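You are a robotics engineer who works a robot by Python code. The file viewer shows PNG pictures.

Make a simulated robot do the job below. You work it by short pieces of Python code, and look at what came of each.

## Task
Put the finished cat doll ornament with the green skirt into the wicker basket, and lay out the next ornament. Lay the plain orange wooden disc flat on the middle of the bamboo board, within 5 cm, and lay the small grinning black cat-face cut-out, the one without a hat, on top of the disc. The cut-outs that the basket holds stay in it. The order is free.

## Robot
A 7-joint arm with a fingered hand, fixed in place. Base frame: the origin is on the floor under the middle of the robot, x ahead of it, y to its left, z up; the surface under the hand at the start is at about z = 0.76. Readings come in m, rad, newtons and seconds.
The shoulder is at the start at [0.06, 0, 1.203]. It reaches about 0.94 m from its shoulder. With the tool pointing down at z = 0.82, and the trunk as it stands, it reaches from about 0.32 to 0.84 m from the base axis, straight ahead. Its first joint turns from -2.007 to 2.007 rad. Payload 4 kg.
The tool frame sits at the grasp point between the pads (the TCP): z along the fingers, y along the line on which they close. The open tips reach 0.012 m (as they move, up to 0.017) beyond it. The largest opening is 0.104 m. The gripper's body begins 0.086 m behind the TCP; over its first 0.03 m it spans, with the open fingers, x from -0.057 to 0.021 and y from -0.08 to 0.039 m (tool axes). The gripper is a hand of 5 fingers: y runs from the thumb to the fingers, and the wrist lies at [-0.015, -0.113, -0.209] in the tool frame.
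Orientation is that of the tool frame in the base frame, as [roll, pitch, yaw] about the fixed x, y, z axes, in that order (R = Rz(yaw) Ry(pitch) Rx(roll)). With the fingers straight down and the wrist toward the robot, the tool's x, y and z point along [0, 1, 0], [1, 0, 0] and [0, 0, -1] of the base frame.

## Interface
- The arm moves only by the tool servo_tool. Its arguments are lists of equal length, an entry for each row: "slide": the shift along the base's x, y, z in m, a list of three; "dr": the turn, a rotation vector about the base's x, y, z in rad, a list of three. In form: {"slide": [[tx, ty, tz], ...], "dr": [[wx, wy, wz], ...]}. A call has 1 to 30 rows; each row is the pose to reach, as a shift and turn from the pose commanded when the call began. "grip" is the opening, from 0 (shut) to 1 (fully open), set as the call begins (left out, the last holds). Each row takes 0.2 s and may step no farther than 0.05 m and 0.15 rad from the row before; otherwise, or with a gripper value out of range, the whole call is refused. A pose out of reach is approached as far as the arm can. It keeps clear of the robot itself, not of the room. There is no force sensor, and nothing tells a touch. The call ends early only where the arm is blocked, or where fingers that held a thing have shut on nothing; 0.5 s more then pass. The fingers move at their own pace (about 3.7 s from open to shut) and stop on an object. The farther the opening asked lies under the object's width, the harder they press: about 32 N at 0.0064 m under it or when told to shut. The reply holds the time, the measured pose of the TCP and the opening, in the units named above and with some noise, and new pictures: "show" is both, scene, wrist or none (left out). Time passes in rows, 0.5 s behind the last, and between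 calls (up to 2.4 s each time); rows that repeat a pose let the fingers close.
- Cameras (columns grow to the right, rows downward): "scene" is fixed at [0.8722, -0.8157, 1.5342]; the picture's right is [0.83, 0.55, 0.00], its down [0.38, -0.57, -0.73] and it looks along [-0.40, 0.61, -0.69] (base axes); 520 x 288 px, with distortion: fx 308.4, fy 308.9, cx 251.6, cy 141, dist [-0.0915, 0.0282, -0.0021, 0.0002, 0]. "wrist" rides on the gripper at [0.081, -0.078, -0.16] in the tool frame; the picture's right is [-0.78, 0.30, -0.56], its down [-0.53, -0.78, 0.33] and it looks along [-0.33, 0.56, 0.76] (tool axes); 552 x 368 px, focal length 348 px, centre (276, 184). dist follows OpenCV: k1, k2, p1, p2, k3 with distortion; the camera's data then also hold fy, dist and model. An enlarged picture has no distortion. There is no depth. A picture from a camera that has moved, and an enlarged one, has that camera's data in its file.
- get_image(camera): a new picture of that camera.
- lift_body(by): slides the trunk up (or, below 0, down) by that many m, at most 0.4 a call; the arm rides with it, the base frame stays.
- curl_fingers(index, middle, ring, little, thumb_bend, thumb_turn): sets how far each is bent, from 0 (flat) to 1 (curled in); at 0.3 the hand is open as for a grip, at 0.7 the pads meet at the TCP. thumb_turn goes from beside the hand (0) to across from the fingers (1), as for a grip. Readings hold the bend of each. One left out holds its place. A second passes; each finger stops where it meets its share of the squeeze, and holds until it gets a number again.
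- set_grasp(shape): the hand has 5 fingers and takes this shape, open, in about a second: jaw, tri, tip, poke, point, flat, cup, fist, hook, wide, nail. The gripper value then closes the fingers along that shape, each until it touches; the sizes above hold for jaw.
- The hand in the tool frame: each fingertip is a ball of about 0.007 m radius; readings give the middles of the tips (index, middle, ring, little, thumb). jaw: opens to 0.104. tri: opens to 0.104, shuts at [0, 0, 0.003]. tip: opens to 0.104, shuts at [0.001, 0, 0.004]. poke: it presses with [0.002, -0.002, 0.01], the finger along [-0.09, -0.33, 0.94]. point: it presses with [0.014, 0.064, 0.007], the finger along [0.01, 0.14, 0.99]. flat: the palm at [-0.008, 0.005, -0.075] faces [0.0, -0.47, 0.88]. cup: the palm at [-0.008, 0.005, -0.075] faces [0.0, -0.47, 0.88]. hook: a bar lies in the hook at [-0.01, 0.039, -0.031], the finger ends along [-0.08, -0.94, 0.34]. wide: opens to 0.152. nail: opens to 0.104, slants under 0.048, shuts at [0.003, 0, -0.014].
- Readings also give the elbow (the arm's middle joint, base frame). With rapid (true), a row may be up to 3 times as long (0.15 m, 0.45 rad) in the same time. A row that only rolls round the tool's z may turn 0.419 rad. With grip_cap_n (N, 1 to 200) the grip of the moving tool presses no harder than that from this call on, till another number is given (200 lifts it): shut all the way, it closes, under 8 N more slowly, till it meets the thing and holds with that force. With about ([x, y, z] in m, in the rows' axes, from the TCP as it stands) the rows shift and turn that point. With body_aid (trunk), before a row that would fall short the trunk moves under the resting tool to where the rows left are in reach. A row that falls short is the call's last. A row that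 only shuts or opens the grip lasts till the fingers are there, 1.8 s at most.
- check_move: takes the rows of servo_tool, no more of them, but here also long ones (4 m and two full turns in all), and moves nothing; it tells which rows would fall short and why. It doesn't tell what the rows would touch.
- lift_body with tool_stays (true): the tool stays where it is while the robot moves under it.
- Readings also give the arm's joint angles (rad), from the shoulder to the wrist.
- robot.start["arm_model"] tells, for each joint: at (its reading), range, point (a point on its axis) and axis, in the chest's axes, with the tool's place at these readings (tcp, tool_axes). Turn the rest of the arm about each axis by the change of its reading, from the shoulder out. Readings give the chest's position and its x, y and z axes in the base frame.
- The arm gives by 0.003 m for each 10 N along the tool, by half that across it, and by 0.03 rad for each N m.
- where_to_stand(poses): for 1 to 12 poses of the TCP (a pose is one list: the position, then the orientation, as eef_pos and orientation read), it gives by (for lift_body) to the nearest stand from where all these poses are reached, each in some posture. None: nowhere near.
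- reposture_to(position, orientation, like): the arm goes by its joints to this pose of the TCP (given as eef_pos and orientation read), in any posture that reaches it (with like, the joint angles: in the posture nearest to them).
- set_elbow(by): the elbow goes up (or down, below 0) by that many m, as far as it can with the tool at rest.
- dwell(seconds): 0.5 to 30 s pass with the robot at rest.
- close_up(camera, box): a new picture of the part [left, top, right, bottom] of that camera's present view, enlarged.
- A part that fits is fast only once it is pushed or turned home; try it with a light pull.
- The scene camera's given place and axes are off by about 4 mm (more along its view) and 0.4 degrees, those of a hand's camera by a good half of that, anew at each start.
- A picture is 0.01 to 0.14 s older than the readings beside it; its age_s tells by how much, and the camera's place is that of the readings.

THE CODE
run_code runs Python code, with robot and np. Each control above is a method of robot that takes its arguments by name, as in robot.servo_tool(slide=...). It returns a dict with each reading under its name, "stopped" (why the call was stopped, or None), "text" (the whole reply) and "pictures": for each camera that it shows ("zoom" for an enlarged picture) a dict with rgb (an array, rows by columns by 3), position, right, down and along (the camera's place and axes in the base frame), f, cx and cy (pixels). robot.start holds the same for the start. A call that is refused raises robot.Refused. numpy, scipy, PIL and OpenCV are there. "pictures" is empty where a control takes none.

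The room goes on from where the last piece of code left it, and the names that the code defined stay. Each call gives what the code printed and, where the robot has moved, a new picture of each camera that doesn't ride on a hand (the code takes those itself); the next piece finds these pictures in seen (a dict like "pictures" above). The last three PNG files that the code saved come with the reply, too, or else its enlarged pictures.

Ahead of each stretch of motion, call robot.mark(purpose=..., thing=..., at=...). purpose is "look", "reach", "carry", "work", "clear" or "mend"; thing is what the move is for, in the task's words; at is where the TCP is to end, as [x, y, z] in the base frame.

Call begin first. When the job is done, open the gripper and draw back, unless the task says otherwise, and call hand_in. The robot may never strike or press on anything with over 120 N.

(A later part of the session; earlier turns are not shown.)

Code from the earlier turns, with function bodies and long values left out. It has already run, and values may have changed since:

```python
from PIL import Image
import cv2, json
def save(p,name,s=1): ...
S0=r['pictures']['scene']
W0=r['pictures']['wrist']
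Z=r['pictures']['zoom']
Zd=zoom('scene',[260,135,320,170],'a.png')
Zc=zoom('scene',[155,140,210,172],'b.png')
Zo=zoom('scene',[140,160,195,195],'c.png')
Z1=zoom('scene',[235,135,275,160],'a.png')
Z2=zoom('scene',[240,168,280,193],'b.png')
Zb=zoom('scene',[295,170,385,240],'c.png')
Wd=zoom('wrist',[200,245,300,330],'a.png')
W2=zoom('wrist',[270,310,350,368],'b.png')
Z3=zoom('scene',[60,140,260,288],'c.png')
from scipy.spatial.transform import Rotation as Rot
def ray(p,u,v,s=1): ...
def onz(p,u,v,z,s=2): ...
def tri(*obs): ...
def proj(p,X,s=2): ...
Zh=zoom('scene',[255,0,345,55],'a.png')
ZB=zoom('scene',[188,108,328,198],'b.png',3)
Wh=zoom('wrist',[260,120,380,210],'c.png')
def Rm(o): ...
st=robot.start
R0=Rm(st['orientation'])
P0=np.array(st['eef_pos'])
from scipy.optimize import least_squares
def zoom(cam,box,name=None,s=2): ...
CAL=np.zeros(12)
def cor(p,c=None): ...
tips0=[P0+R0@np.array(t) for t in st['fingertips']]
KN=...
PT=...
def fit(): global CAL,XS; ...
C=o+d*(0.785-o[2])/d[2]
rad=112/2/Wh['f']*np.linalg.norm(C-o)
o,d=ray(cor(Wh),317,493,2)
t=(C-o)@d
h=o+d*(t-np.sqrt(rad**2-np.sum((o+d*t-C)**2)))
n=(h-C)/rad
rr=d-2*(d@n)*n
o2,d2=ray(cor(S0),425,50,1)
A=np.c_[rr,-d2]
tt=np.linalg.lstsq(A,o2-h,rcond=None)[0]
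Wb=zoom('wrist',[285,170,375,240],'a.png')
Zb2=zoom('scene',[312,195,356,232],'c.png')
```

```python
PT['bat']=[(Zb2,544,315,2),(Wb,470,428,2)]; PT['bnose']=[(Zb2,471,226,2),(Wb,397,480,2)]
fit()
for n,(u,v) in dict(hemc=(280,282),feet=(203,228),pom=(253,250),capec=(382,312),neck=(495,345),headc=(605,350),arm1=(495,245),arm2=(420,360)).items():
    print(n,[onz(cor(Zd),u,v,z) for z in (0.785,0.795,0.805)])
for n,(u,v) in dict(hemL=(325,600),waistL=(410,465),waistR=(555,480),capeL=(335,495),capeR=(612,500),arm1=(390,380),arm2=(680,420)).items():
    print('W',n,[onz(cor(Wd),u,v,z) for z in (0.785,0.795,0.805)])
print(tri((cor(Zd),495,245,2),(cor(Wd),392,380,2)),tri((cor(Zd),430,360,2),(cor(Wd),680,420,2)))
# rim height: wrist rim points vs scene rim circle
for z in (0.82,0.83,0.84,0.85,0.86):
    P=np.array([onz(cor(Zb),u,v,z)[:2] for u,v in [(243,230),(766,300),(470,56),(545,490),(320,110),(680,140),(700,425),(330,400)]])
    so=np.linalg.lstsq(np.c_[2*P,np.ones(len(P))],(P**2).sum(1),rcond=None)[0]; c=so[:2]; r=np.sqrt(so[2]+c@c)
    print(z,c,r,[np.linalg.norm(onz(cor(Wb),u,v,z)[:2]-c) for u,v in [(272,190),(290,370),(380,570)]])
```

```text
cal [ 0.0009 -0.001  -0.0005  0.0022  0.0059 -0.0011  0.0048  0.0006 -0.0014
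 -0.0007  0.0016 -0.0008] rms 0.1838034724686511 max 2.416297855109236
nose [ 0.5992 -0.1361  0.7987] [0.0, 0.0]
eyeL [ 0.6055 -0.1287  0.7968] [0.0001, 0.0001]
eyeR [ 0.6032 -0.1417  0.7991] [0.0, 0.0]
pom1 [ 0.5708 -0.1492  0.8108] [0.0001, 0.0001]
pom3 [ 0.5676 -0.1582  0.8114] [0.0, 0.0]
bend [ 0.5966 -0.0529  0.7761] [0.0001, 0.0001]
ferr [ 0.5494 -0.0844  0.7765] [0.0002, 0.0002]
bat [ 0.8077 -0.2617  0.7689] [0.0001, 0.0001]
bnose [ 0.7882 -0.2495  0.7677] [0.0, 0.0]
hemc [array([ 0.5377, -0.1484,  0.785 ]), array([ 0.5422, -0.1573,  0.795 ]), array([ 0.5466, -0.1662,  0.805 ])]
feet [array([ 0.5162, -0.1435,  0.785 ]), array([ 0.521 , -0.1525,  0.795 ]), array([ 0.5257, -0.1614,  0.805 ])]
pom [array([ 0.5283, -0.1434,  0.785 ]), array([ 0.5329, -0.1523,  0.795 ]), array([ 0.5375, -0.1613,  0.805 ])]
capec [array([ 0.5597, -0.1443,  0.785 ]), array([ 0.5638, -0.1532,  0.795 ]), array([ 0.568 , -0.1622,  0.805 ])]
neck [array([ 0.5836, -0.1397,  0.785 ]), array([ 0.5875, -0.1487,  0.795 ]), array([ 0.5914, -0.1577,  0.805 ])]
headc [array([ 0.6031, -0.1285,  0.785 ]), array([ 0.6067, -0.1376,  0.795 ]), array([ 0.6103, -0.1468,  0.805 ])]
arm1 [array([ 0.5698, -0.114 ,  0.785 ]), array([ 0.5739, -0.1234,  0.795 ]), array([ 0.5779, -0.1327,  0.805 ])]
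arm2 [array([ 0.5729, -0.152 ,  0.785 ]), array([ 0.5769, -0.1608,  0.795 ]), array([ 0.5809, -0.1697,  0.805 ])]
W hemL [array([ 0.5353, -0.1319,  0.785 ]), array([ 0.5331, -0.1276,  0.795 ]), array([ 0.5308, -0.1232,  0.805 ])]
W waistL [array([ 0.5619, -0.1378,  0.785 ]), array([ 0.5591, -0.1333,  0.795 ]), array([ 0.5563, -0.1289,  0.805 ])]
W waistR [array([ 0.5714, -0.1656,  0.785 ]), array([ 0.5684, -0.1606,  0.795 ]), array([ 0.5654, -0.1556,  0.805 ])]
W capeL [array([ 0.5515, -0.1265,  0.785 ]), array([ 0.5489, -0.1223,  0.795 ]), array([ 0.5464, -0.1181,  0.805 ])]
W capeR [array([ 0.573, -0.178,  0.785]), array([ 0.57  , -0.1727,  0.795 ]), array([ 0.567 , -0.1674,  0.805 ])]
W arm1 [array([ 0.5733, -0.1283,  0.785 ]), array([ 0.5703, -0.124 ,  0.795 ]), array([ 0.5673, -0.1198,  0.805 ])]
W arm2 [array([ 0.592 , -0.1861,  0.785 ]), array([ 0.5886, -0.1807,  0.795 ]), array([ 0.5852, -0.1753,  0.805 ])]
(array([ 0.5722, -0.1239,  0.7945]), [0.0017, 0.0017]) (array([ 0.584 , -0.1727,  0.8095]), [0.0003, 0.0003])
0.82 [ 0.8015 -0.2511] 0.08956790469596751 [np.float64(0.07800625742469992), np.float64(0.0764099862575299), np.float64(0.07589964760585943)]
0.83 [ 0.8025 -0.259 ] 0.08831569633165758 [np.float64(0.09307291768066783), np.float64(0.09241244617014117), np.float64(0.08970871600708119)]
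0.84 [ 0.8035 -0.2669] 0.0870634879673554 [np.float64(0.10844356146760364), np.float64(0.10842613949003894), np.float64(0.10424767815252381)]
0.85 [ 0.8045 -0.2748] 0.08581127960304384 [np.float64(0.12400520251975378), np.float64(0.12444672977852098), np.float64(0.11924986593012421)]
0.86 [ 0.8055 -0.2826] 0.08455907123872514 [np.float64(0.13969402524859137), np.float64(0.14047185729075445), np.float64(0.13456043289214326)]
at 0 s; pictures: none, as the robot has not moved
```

```python
from scipy.spatial.transform import Slerp
RD=np.array([[0,1,0],[1,0,0],[0,0,-1.]]).T
def ori(yaw,lean=0,side=0):
    # yaw: heading of tool y; lean>0: fingers' side up (tool z tips toward +y tool); side: about tool y
    return Rot.from_euler('z',yaw,degrees=True).as_matrix()@RD@Rot.from_euler('x',-lean,degrees=True).as_matrix()@Rot.from_euler('y',side,degrees=True).as_matrix()
CP=P0.copy(); CR=RD.copy(); LAST=st
def plan(wps,v=0.035,w=0.11,blend=0.03,nmin=2,start=None):
    p0,r0=(CP,CR) if start is None else start
    Ps=[np.array(p0)]+[np.array(p,float) for p,_ in wps]; Rs=[r0]+[r for _,r in wps]
    L=[max(np.linalg.norm(Ps[i+1]-Ps[i]),Rot.from_matrix(Rs[i+1]@Rs[i].T).magnitude()*v/w,1e-5) for i in range(len(wps))]
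    s=np.r_[0,np.cumsum(L)]; sl=Slerp(s,Rot.from_matrix(Rs)); Ps=np.array(Ps)
    def at(x):
        b=min(blend,x,s[-1]-x); xs=np.clip(x+np.linspace(-b,b,21),0,s[-1])
        return np.array([np.interp(xs,s,Ps[:,k]).mean() for k in range(3)]),sl(xs).mean().as_matrix()
    n=max(nmin,int(np.ceil(s[-1]/v))+2)
    wt=np.minimum(1,np.minimum(np.arange(1,n+1),np.arange(n,0,-1))/3); xs=np.cumsum(wt)/wt.sum()*s[-1]
    return [at(min(x,s[-1])) for x in xs]
def rows(path): return dict(slide=[(p-CP).tolist() for p,_ in path],dr=[Rot.from_matrix(r@CR.T).as_rotvec().tolist() for _,r in path])
def rep(r):
    global LAST; LAST=r
    print('t',r['clock'],'stop',r['stopped'],'pos',r['eef_pos'],'err',np.array(r['eef_pos'])-CP,'rot',Rot.from_matrix(Rm(r['orientation'])@CR.T).as_rotvec(),'gap',r['finger_gap'],'bend',r['bend'])
    print(' tips',r['fingertips']); print(' q',r['joint angles'],'elbow',r['elbow'],'chest',r['chest position'])
def run(path,**k):
    global CP,CR
    r=robot.servo_tool(**rows(path),**k)
    if r['stopped']: print(r['text']); CP=np.array(r['eef_pos']); CR=Rm(r['orientation'])
    else: CP,CR=path[-1][0].copy(),path[-1][1].copy()
    rep(r); return r
def chk(path): print(robot.check_move(**rows(path))['text'])
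def tipsw(r=None):
    r=r or LAST; return np.array(r['eef_pos'])+np.array(r['fingertips'])@Rm(r['orientation']).T
def pose6(p,R): return list(map(float,p))+Rot.from_matrix(R).as_euler('xyz').tolist()
print(ori(0,10))
for yb,lb in [(-20,0),(-20,10),(-35,12),(-45,15)]:
    print(yb,lb); chk([(np.array(p),r) for p,r in [([.552,-.151,.87],ori(-73)),([.552,-.151,.79],ori(-73)),([.56,-.151,.89],ori(-73)),([.795,-.268,.88],ori(yb,lb)),([.795,-.268,.795],ori(yb,lb))]])
for y in (0,-30,-60,-90,-120):
    print(y,robot.where_to_stand(poses=[pose6([.285,-.44,.765],ori(y)),pose6([.265,-.33,.755],ori(y)),pose6([.5,-.21,.77],ori(y))])['text'])
```

```text
[[ 0.      0.9848  0.1736]
 [ 1.      0.      0.    ]
 [ 0.      0.1736 -0.9848]]
-20 0
every row is in reach
fingertips at the last pose, as now bent (base frame): [[0.85, -0.283, 0.793], [0.845, -0.3, 0.792], [0.839, -0.316, 0.796], [0.832, -0.329, 0.815], [0.738, -0.249, 0.794]]
-20 10
every row is in reach
fingertips at the last pose, as now bent (base frame): [[0.849, -0.283, 0.803], [0.845, -0.3, 0.802], [0.838, -0.315, 0.806], [0.828, -0.328, 0.825], [0.739, -0.249, 0.784]]
-35 12
every row is in reach
fingertips at the last pose, as now bent (base frame): [[0.844, -0.297, 0.805], [0.835, -0.312, 0.804], [0.824, -0.325, 0.808], [0.811, -0.334, 0.827], [0.746, -0.236, 0.782]]
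-45 15
every row is in reach
fingertips at the last pose, as now bent (base frame): [[0.838, -0.305, 0.808], [0.826, -0.318, 0.808], [0.814, -0.329, 0.811], [0.798, -0.335, 0.829], [0.753, -0.229, 0.779]]
0 by: 0.0
-30 by: 0.0
-60 by: 0.0
-90 by: 0.0
-120 by: 0.0
at 0 s; pictures: scene
```

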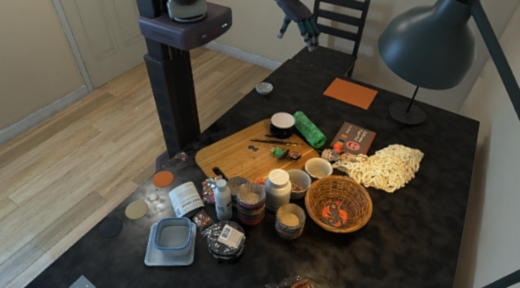

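```python
robot.mark(purpose='reach',thing='cat doll ornament with the green skirt',at=[.553,-.151,.789])
rep(robot.set_grasp(shape='tri'))
r=run(plan([([.553,-.145,.93],ori(-68)),([.553,-.151,.86],ori(-73))],v=0.042,w=0.13),grip=0.62)
def wrist(name='w.png'):
    p=robot.get_image(camera='wrist')['pictures']['wrist']; p['cam']='wrist'
    if name: save(p,name,2)
    return p
def look(cam,X,half,name,base=None):
    base=base or (S0 if cam=='scene' else wrist(None))
    u,v=proj(cor(base),X,1); W,H=base['rgb'].shape[1],base['rgb'].shape[0]; hh=half*H/W
    u=np.clip(u,half,W-half); v=np.clip(v,hh,H-hh)
    return zoom(cam,[u-half,v-hh,u+half,v+hh],name)
W1=wrist('a.png'); W1d=look('wrist',[.565,-.15,.79],100,'b.png',W1); Z1h=look('scene',CP+[0,0,-.02],40,'c.png')
T1=tipsw(); print(T1,[proj(cor(Z1h),t) for t in T1],[proj(cor(W1),t) for t in T1])
```

```text
t 0.9 stop None pos [0.5036, 0.0057, 1.1193] err [0.0002 0.0001 0.0005] rot [-0.002   0.0026  0.0002] gap 0.102 bend [0.31, 0.3, 0.92, 0.92, 0.3, 0.97]
 tips [[0.0077, 0.0575, 0.0032], [-0.0098, 0.0593, 0.004], [-0.0247, -0.0074, -0.0507], [-0.0361, -0.0091, -0.0548], [-0.0006, -0.0588, 0.0024]]
 q [0.532, 0.185, 0.545, 2.087, -0.316, 0.26, 0.253] elbow [0.1135, -0.0306, 1.5458] chest [0.0018, 0.0008, 1.2042]
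t 4.8 stop None pos [0.5508, -0.1531, 0.8607] err [-0.0022 -0.0021  0.0007] rot [ 0.0028 -0.0002 -0.0037] gap 0.0648 bend [0.45, 0.45, 0.95, 0.96, 0.45, 0.99]
 tips [[0.0071, 0.0385, 0.0033], [-0.0085, 0.0385, 0.0047], [-0.0249, -0.0061, -0.0551], [-0.036, -0.0082, -0.0619], [0.0007, -0.0402, 0.0024]]
 q [-0.274, 1.103, -0.506, 1.689, -0.632, 0.298, 1.941] elbow [0.3636, 0.0845, 1.3603] chest [0.0019, 0.0011, 1.2028]
[[ 0.5687 -0.1879  0.8573]
 [ 0.5538 -0.1924  0.8559]
 [ 0.5252 -0.1546  0.9158]
 [ 0.514  -0.1558  0.9226]
 [ 0.5399 -0.1144  0.8584]] [array([504.461, 348.587]), array([441.503 , 339.7684]), array([431.6706,  25.9134]), array([390.4611,  -9.5509]), array([548.3204, 134.5793])] [array([541.7182, 374.9679]), array([577.6555, 402.5663]), array([735.2452, 523.0767]), array([791.8285, 549.9408]), array([466.9187, 636.8473])]
at 5 s; pictures: scene, a.png, b.png, c.png
```

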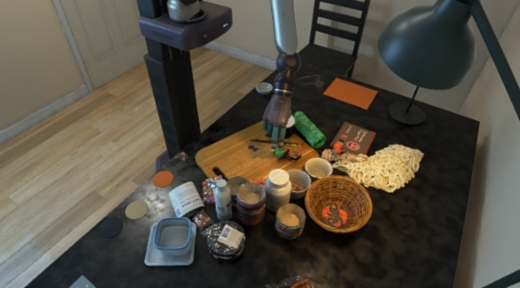

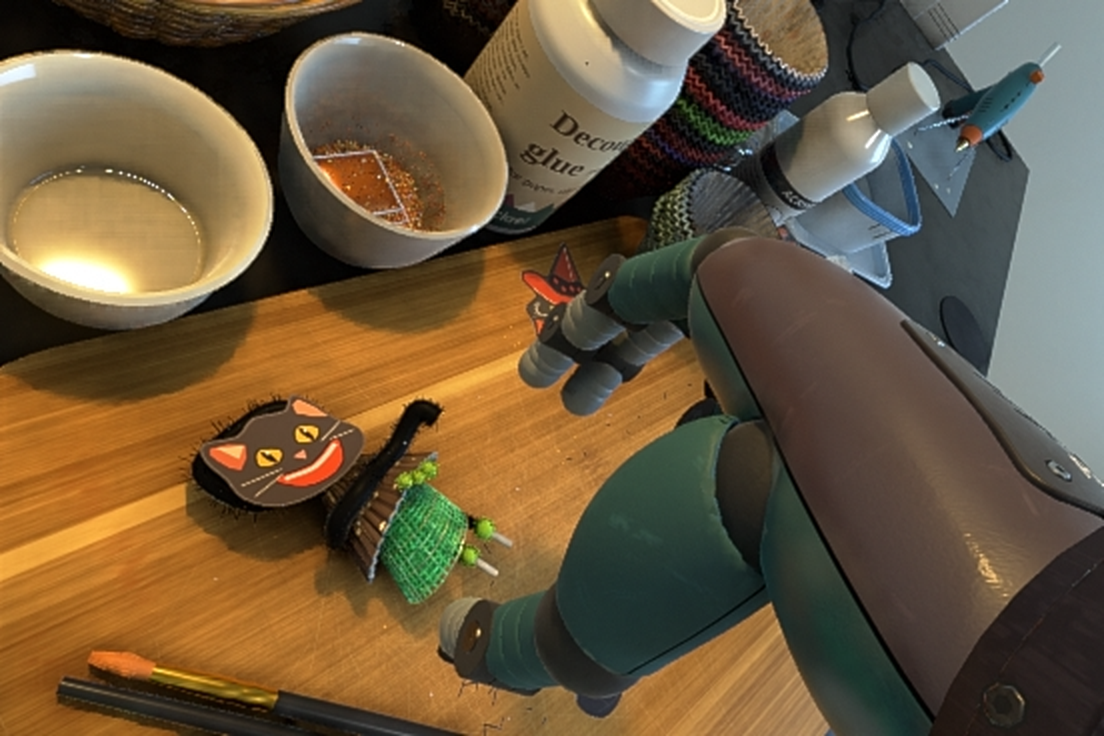

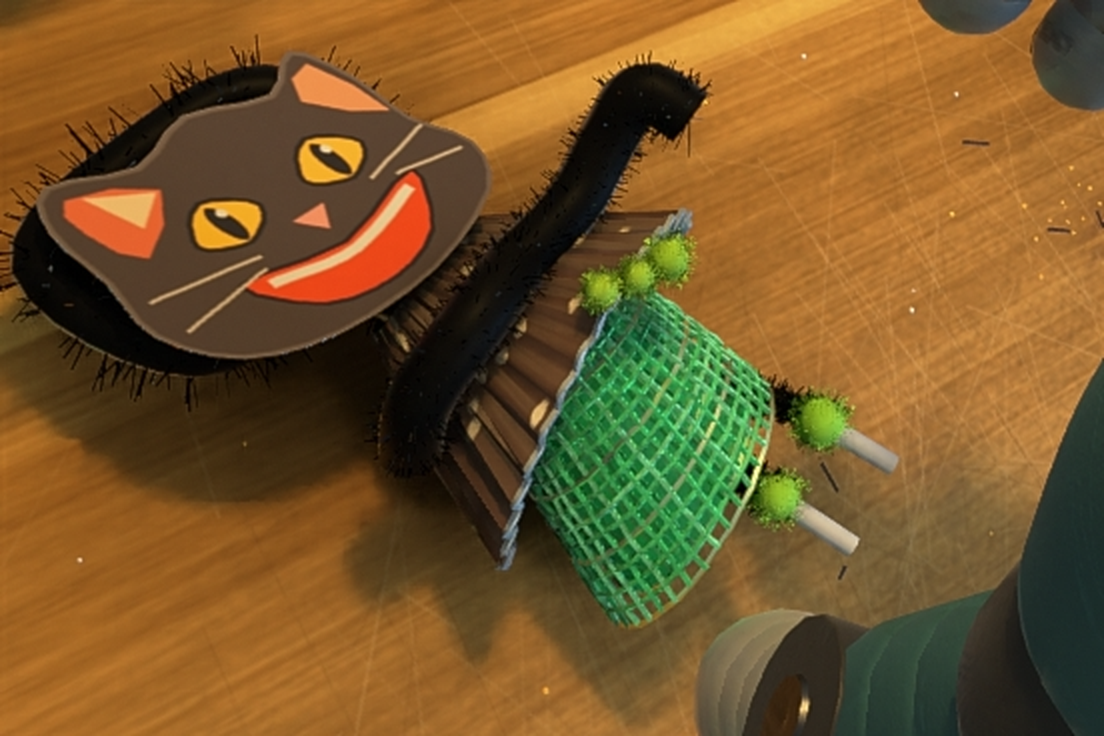

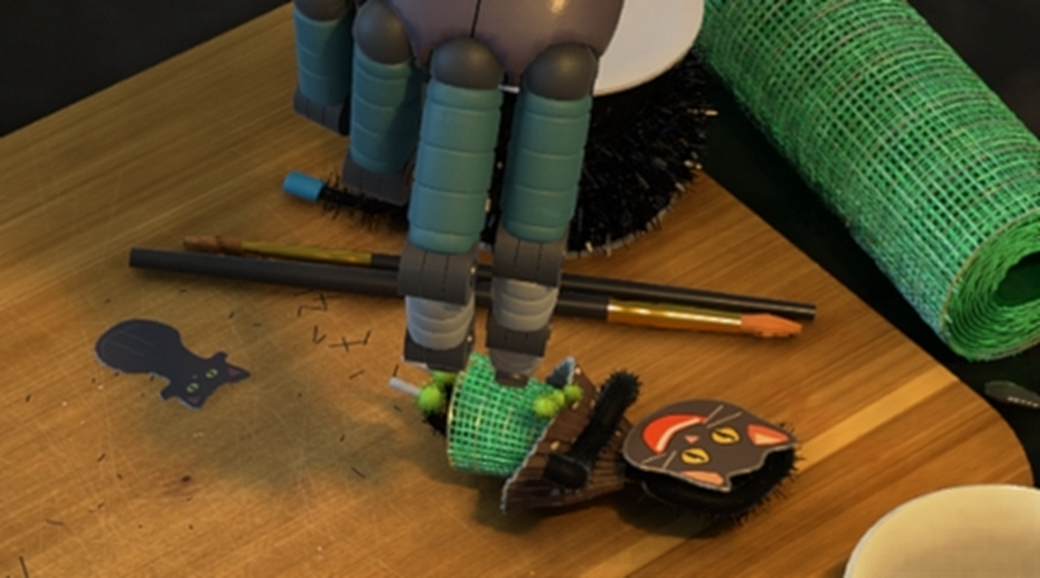

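```python
PT['nose'].append((W1d,315,218,2));PT['eyeL'].append((W1d,228,224,2));PT['eyeR'].append((W1d,330,160,2));PT['pom1'].append((W1d,600,290,2));PT['pom3'].append((W1d,669,259,2))
PT['bend'].append((W1,60,688,2));PT['ferr'].append((W1,278,699,2))
PT['fp1']=[(Zd,262,233,2),(W1d,778,498,2)];PT['fp2']=[(Zd,245,267,2),(W1d,821,422,2)]
PT['f1']=[(Zd,212,213,2),(W1d,853,545,2)];PT['f2']=[(Zd,196,246,2),(W1d,894,464,2)]
PT['capeL']=[(Zd,425,217,2),(W1d,505,566,2),(Wd,337,494,2)]
PT['capeR']=[(Zd,338,408,2),(W1d,688,215,2)]
PT['speck']=[(Zd,105,457,2),(W1d,912,310,2)]
KN+=[(W1,541,367,2,T1[0],.001),(W1,582,394,2,T1[1],.001),(W1,465,627,2,T1[4],.0015),(Z1h,515,348,2,T1[0],.0015)]
fit()
print(tri((cor(Zd),300,209,2),(cor(W1d),625,626,2),(cor(Wd),325,600,2)))
# overlay a cone for the skirt
def overlay(p,curves,name,s=2):
    im=cv2.resize(p['rgb'],None,fx=s,fy=s,interpolation=cv2.INTER_CUBIC).copy()
    for c in curves:
        pts=np.array([proj(cor(p),x,s) for x in c]); cv2.polylines(im,[np.round(pts*16).astype(np.int32)],False,(255,0,255),1,cv2.LINE_AA,4)
    Image.fromarray(im).save(name)
def circ(c,ax,r):
    ax=np.array(ax,float)/np.linalg.norm(ax); a=np.cross(ax,[0.1,0.13,1]); a/=np.linalg.norm(a); b=np.cross(ax,a)
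    return [np.array(c)+r*(a*np.cos(t)+b*np.sin(t)) for t in np.linspace(0,2*np.pi,60)]
cs=[circ([.541,-.151,.790],[1,.15,0],.018),circ([.558,-.149,.792],[1,.15,0],.014)]
overlay(Zd,cs,'a.png');overlay(W1d,cs,'b.png');overlay(Wd,cs,'c.png')
```

```text
cal [ 0.0021 -0.0011 -0.0028  0.0022  0.0025  0.003   0.0038  0.0017 -0.0022
 -0.0021  0.0056 -0.0017] rms 0.8680748234050256 max 5.653446718074192
nose [ 0.5979 -0.1379  0.7987] [0.0003, 0.0002, 0.0003]
eyeL [ 0.6042 -0.1307  0.797 ] [0.0003, 0.0002, 0.0]
eyeR [ 0.6019 -0.1437  0.7993] [0.0002, 0.0001, 0.0001]
pom1 [ 0.5694 -0.1511  0.811 ] [0.0001, 0.0002, 0.0002]
pom3 [ 0.5661 -0.16    0.8117] [0.0001, 0.0001, 0.0001]
bend [ 0.5952 -0.0546  0.776 ] [0.0003, 0.0003, 0.0003]
ferr [ 0.5476 -0.0864  0.7769] [0.0002, 0.0007, 0.0006]
bat [ 0.8065 -0.2645  0.7694] [0.0001, 0.0001]
bnose [ 0.787  -0.2522  0.7681] [0.0002, 0.0002]
fp1 [ 0.533  -0.1536  0.8006] [0.0002, 0.0002]
fp2 [ 0.5351 -0.1647  0.8013] [0.0, 0.0]
f1 [ 0.522  -0.1556  0.8022] [0.0, 0.0]
f2 [ 0.5246 -0.1669  0.8036] [0.0001, 0.0001]
capeL [ 0.5518 -0.1256  0.792 ] [0.0034, 0.0013, 0.0035]
capeR [ 0.5647 -0.1778  0.7886] [0.0005, 0.0005]
speck [ 0.5258 -0.2026  0.7731] [0.0, 0.0]
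(array([ 0.533 , -0.1327,  0.7888]), [0.0024, 0.0022, 0.0006])
at 5 s; pictures: a.png, b.png, c.png
```

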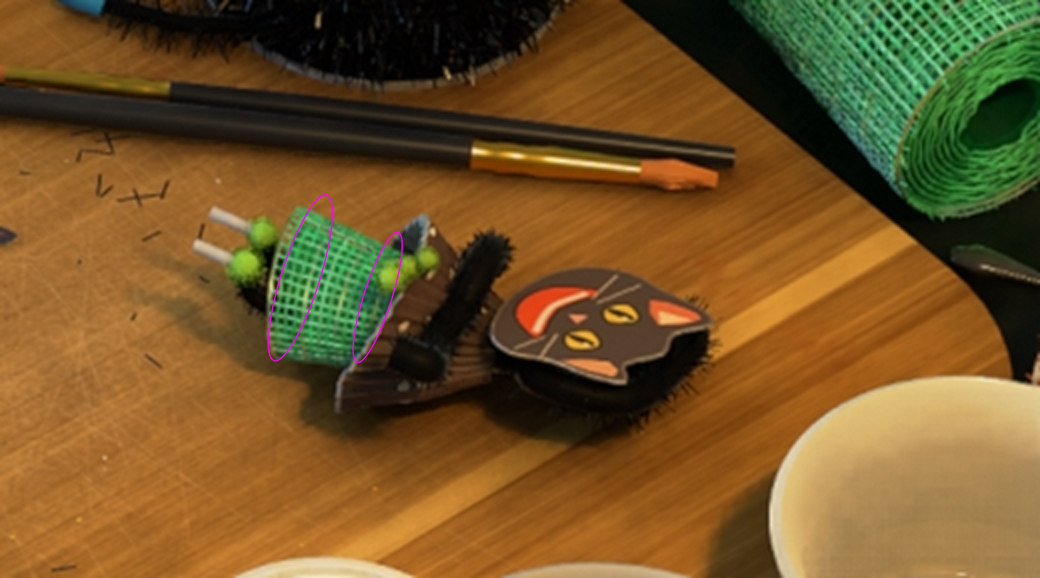

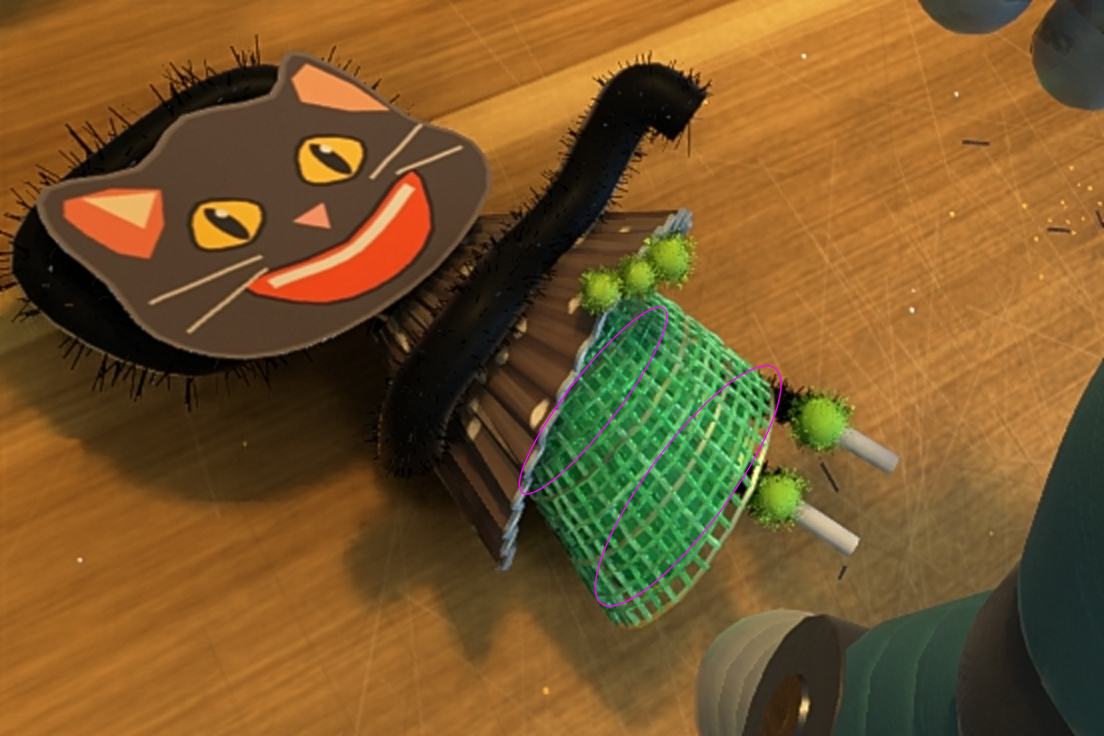

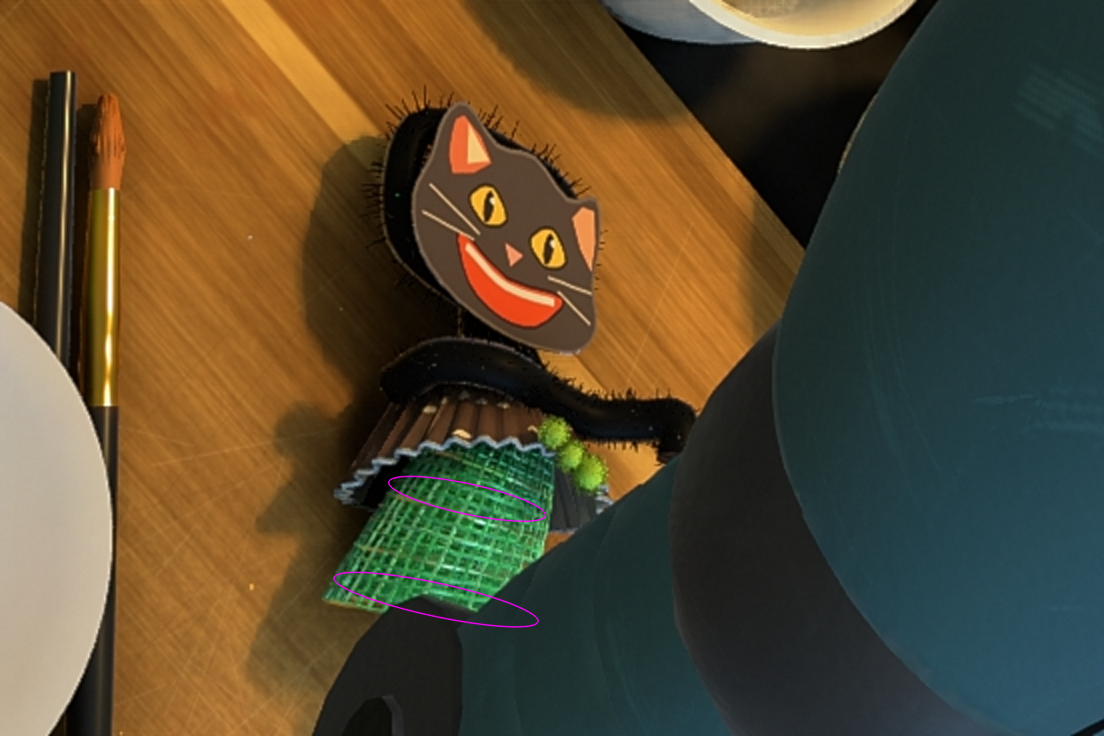

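```python
del PT['capeL']
r=run(plan([([.5475,-.1515,.83],ori(-77)),([.5475,-.1515,.7895],ori(-77))],v=0.025,blend=0.015))
r=run([(CP,CR)]*2,grip=0,grip_cap_n=8)
W2_=wrist(None); W2d=look('wrist',[.56,-.15,.79],130,'a.png',W2_); Z2h=look('scene',CP+[0.01,0,0.01],32,'b.png')
print(r['text'])
```

```text
t 6.2 stop None pos [0.5452, -0.1527, 0.792] err [-0.0023 -0.0012  0.0025] rot [0.0033 0.0018 0.0031] gap 0.0648 bend [0.45, 0.45, 0.95, 0.96, 0.45, 0.99]
 tips [[0.0071, 0.0385, 0.0033], [-0.0085, 0.0385, 0.0047], [-0.0249, -0.0061, -0.0551], [-0.036, -0.0082, -0.0619], [0.0007, -0.0402, 0.0024]]
 q [-0.291, 1.297, -0.517, 1.593, -0.559, 0.276, 2.032] elbow [0.3824, 0.0966, 1.2986] chest [0.0021, 0.0012, 1.2028]
t 9.4 stop None pos [0.5451, -0.153, 0.7921] err [-0.0024 -0.0015  0.0026] rot [0.0033 0.0018 0.0031] gap 0.0168 bend [0.61, 0.71, 1.0, 1.0, 0.61, 1.0]
 tips [[0.0082, 0.0189, 0.0041], [-0.0095, 0.0038, 0.0031], [-0.0233, -0.0066, -0.0627], [-0.0358, -0.0078, -0.0691], [-0.0001, -0.0199, 0.0028]]
 q [-0.291, 1.297, -0.517, 1.593, -0.559, 0.274, 2.033] elbow [0.3824, 0.0966, 1.2986] chest [0.002, 0.0012, 1.2028]
clock: 9.4
eef_pos: [0.5451, -0.153, 0.7921]
orientation: [-3.138, 0.001, 0.23]
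finger_gap: 0.0168
shape: tri
bend: [0.61, 0.71, 1.0, 1.0, 0.61, 1.0]
fingertips: [[0.0082, 0.0189, 0.0041], [-0.0095, 0.0038, 0.0031], [-0.0233, -0.0066, -0.0627], [-0.0358, -0.0078, -0.0691], [-0.0001, -0.0199, 0.0028]]
joint angles: [-0.291, 1.297, -0.517, 1.593, -0.559, 0.274, 2.033]
elbow: [0.3824, 0.0966, 1.2986]
joints allow a turn about the tool's z of: [2.094, -4.363]
trunk travel left (down, up): [-0.783, 0.207]
chest position: [0.002, 0.0012, 1.2028]
chest axes: [[1.0, 0.0, -0.0019], [0.0, 1.0, -0.0007], [0.0019, 0.0007, 1.0]]
at 9 s; pictures: scene, a.png, b.png
```

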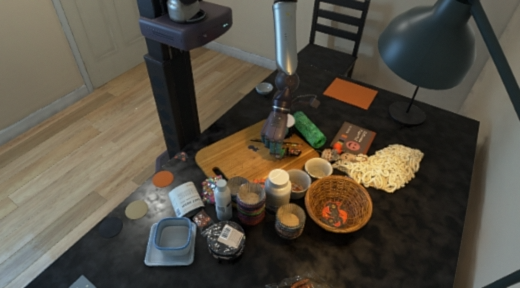

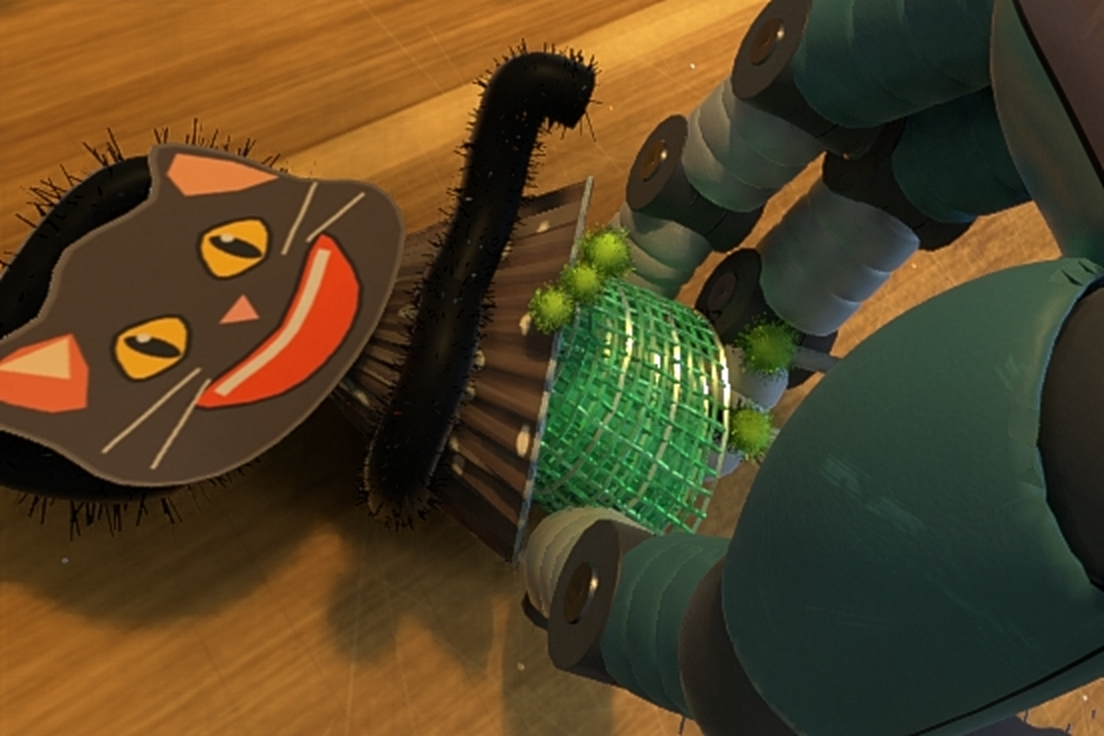

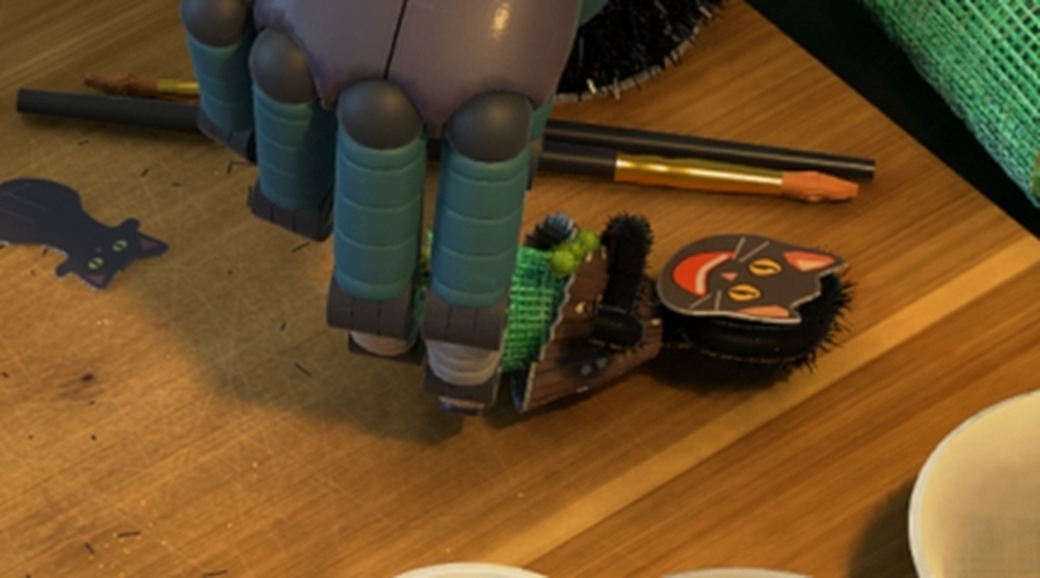

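```python
robot.mark(purpose='carry',thing='cat doll ornament into the wicker basket',at=[.79,-.272,.797])
r=run(plan([([.5475,-.1515,.83],ori(-77)),([.575,-.16,.895],ori(-72))],v=0.028,blend=0.02))
W3=wrist('a.png'); W3d=look('wrist',CP+CR@[.02,0,0],150,'b.png',W3); Z3h=look('scene',CP+[0.02,0,0.0],36,'c.png')
```

```text
t 11.3 stop None pos [0.5727, -0.1616, 0.8975] err [-0.0023 -0.0016  0.0025] rot [-0.001   0.0049 -0.0002] gap 0.0166 bend [0.61, 0.71, 1.0, 1.0, 0.62, 1.0]
 tips [[0.0082, 0.0189, 0.0041], [-0.0095, 0.0038, 0.0031], [-0.0247, -0.0041, -0.0664], [-0.0369, -0.0044, -0.07], [-0.0001, -0.0199, 0.0028]]
 q [-0.209, 1.018, -0.457, 1.646, -0.637, 0.382, 1.833] elbow [0.351, 0.0627, 1.3901] chest [0.002, 0.001, 1.2032]
at 11 s; pictures: scene, a.png, b.png, c.png
```

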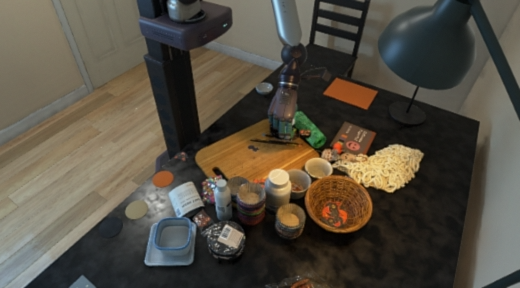

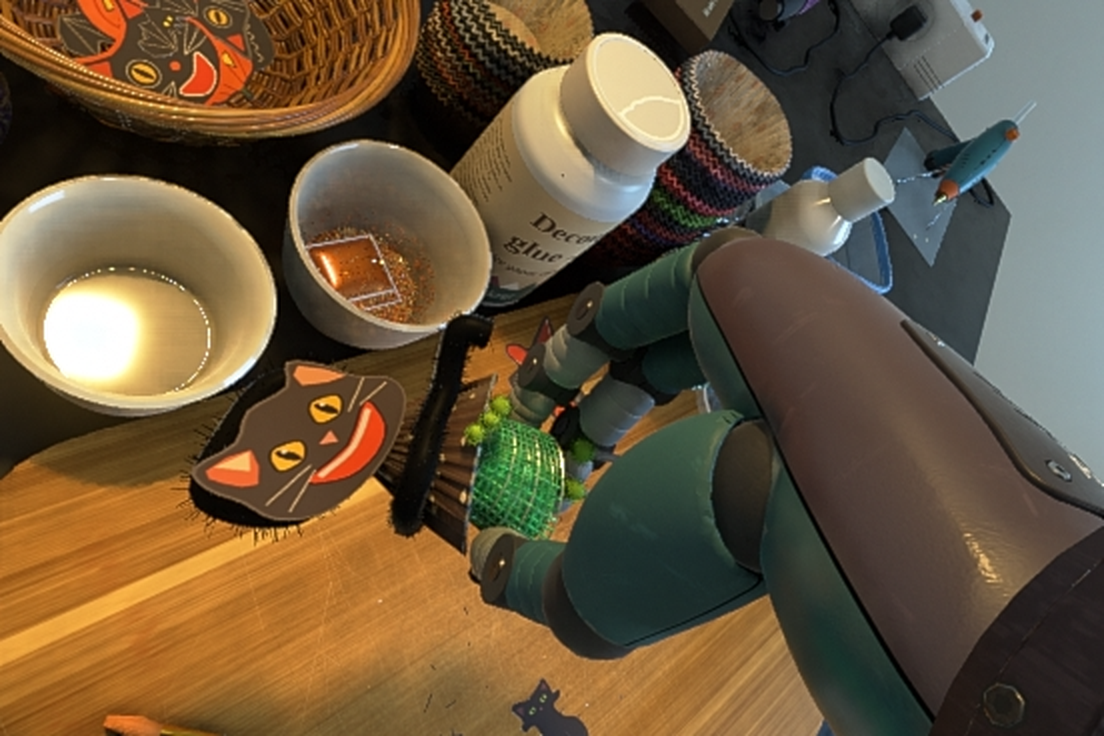

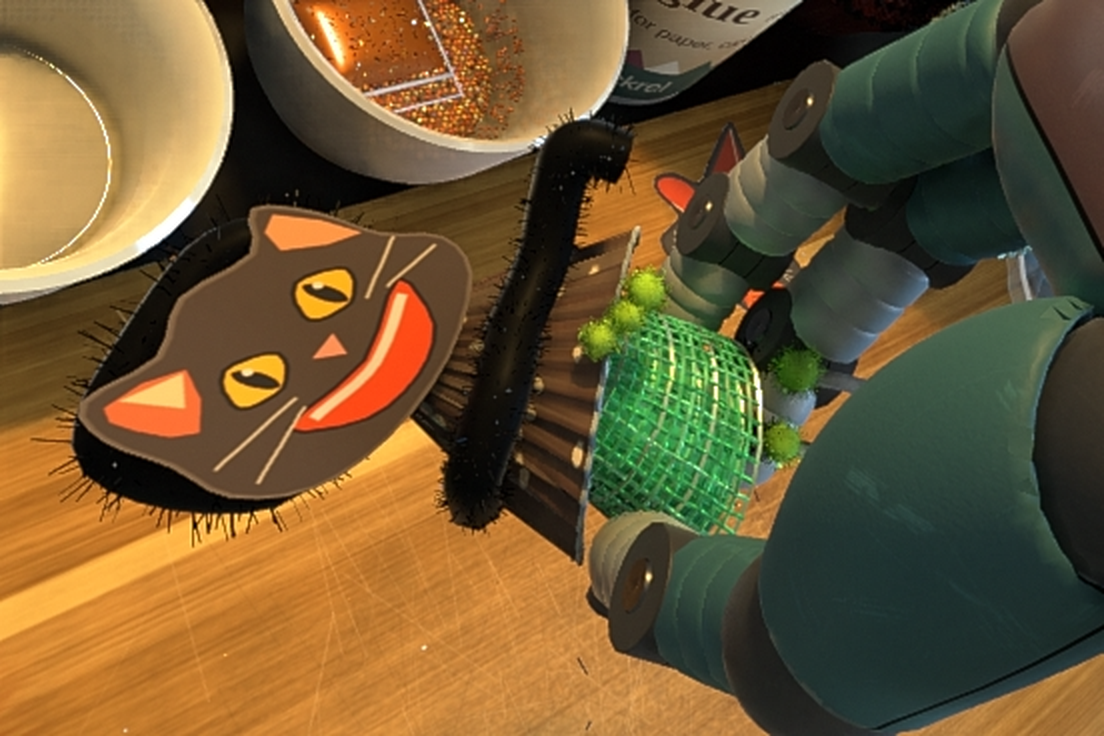

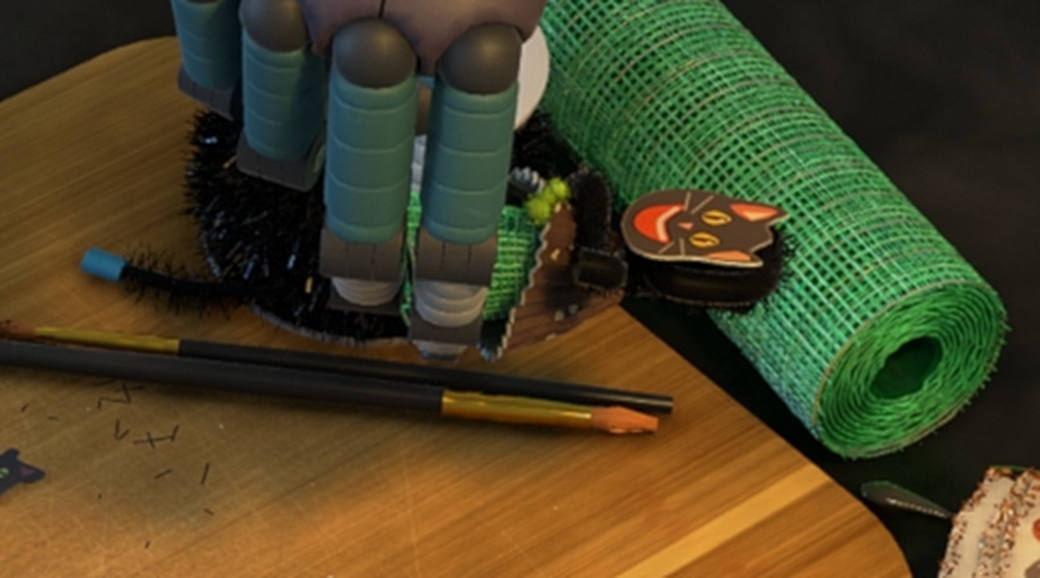

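```python
RB=ori(-38,3,-10); print(RB)
cb=np.array([.801,-.260,0])+[.0023,.0015,0]
pb=cb-0.027*ori(-38)[:,0]+0.003*ori(-38)[:,1]; print(pb)
path=plan([([.70,-.215,.895],ori(-50,2,-6)),([pb[0],pb[1],.885],RB),([pb[0],pb[1],.845],RB)],v=0.035,blend=0.03)
c=robot.check_move(**rows(path+[(np.array([pb[0],pb[1],.791]),RB)]))['text']; print(c)
if c.startswith('every'):
    r=run(path)
    W4=wrist('a.png'); Z4=look('scene',[.8,-.26,.83],55,'b.png')
```

```text
[[ 0.6135  0.7869 -0.0663]
 [ 0.7704 -0.6148 -0.1686]
 [-0.1734  0.0523 -0.9835]]
[ 0.789  -0.2816  0.    ]
every row is in reach
fingertips at the last pose, as now bent (base frame): [[0.807, -0.288, 0.788], [0.785, -0.293, 0.791], [0.773, -0.288, 0.861], [0.765, -0.296, 0.867], [0.771, -0.271, 0.788]]
t 14.5 stop None pos [0.7873, -0.283, 0.848] err [-0.0017 -0.0014  0.003 ] rot [ 0.0028 -0.0002 -0.0026] gap 0.016 bend [0.6, 0.71, 1.0, 1.0, 0.61, 1.0]
 tips [[0.0089, 0.02, 0.0036], [-0.0092, 0.0045, 0.003], [-0.0247, -0.0041, -0.0664], [-0.0369, -0.0044, -0.07], [-0.0001, -0.0199, 0.0028]]
 q [0.291, 1.585, 0.012, 0.424, -0.695, 0.618, 0.789] elbow [0.396, -0.1, 1.1974] chest [0.0023, -0.0005, 1.2039]
at 14 s; pictures: scene, a.png, b.png
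```

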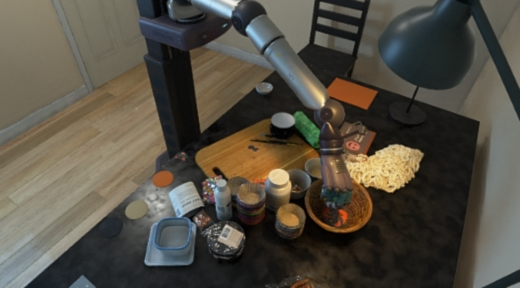

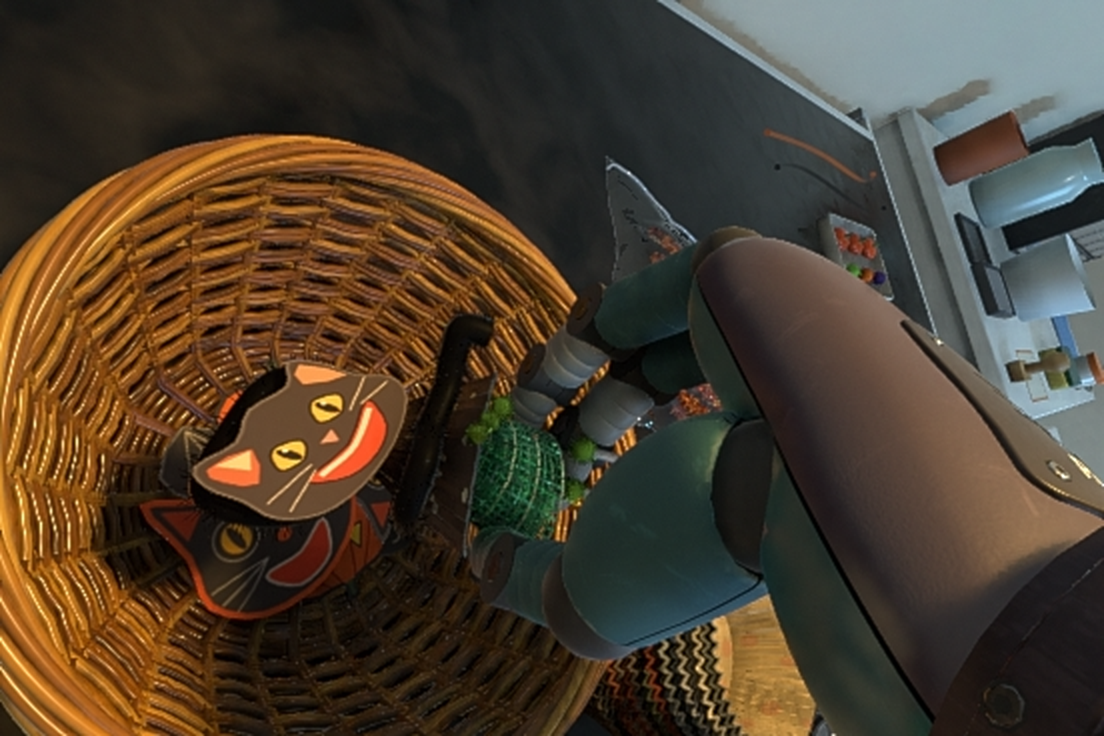

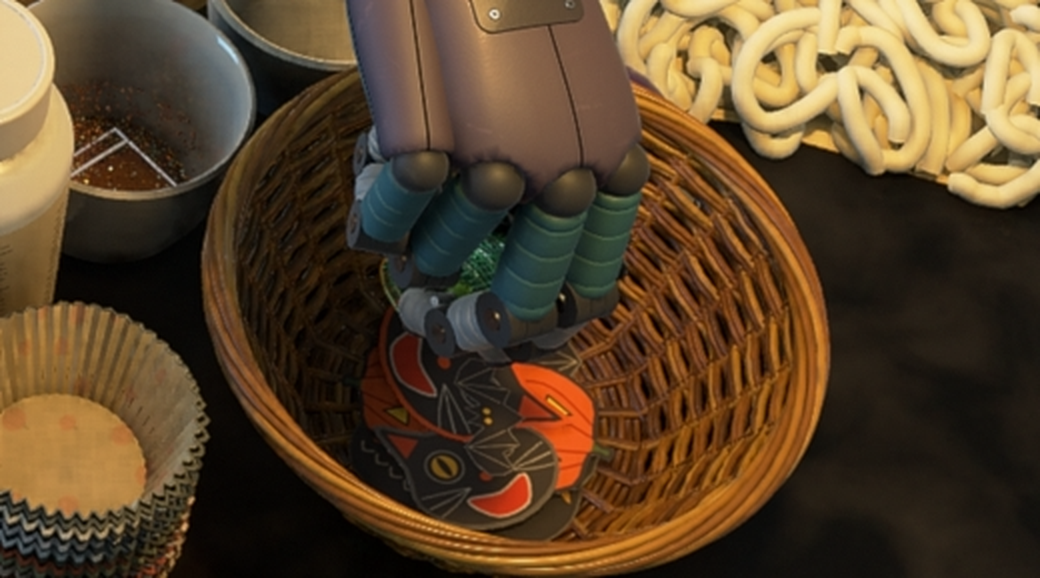

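```python
P=np.array([onz(cor(W4),u,v,0.83)[:2] for u,v in [(20,290),(130,190),(280,153),(450,200),(555,300),(570,690),(15,690)]])
so=np.linalg.lstsq(np.c_[2*P,np.ones(len(P))],(P**2).sum(1),rcond=None)[0]; c=so[:2]; print(c,np.sqrt(so[2]+c@c))
assert np.linalg.norm(c-[.801,-.26])<0.008
r=run(plan([([pb[0],pb[1],.790],RB)],v=0.02))
robot.mark(purpose='clear',thing='cat doll ornament',at=[float(pb[0]),float(pb[1]),.89])
r=run([(CP,CR)],grip=0.52)
W5=wrist('a.png'); Z5=look('scene',[.8,-.26,.81],55,'b.png')
```

```text
[ 0.8025 -0.2532] 0.08900035073571112
t 15.9 stop None pos [0.788, -0.283, 0.7925] err [-0.001  -0.0014  0.0025] rot [ 0.0035 -0.0008 -0.0026] gap 0.016 bend [0.61, 0.71, 1.0, 1.0, 0.61, 1.0]
 tips [[0.0093, 0.0187, 0.0041], [-0.0091, 0.0052, 0.0047], [-0.0247, -0.0041, -0.0664], [-0.0369, -0.0044, -0.07], [-0.0001, -0.0199, 0.0028]]
 q [0.29, 1.827, 0.047, 0.087, -0.654, 0.693, 0.695] elbow [0.382, -0.0976, 1.1171] chest [0.0022, -0.0005, 1.2039]
t 17.4 stop None pos [0.7881, -0.2829, 0.7922] err [-0.0009 -0.0013  0.0022] rot [ 0.0028 -0.0002 -0.0026] gap 0.0545 bend [0.49, 0.49, 0.96, 0.96, 0.48, 1.0]
 tips [[0.0084, 0.0345, 0.0045], [-0.0075, 0.0343, 0.0041], [-0.0256, -0.0074, -0.056], [-0.0364, -0.0082, -0.0613], [-0.0001, -0.0348, 0.0036]]
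 q [0.288, 1.829, 0.047, 0.086, -0.656, 0.693, 0.696] elbow [0.3846, -0.0955, 1.1146] chest [0.0023, -0.0005, 1.2039]
at 17 s; pictures: scene, a.png, b.png
```

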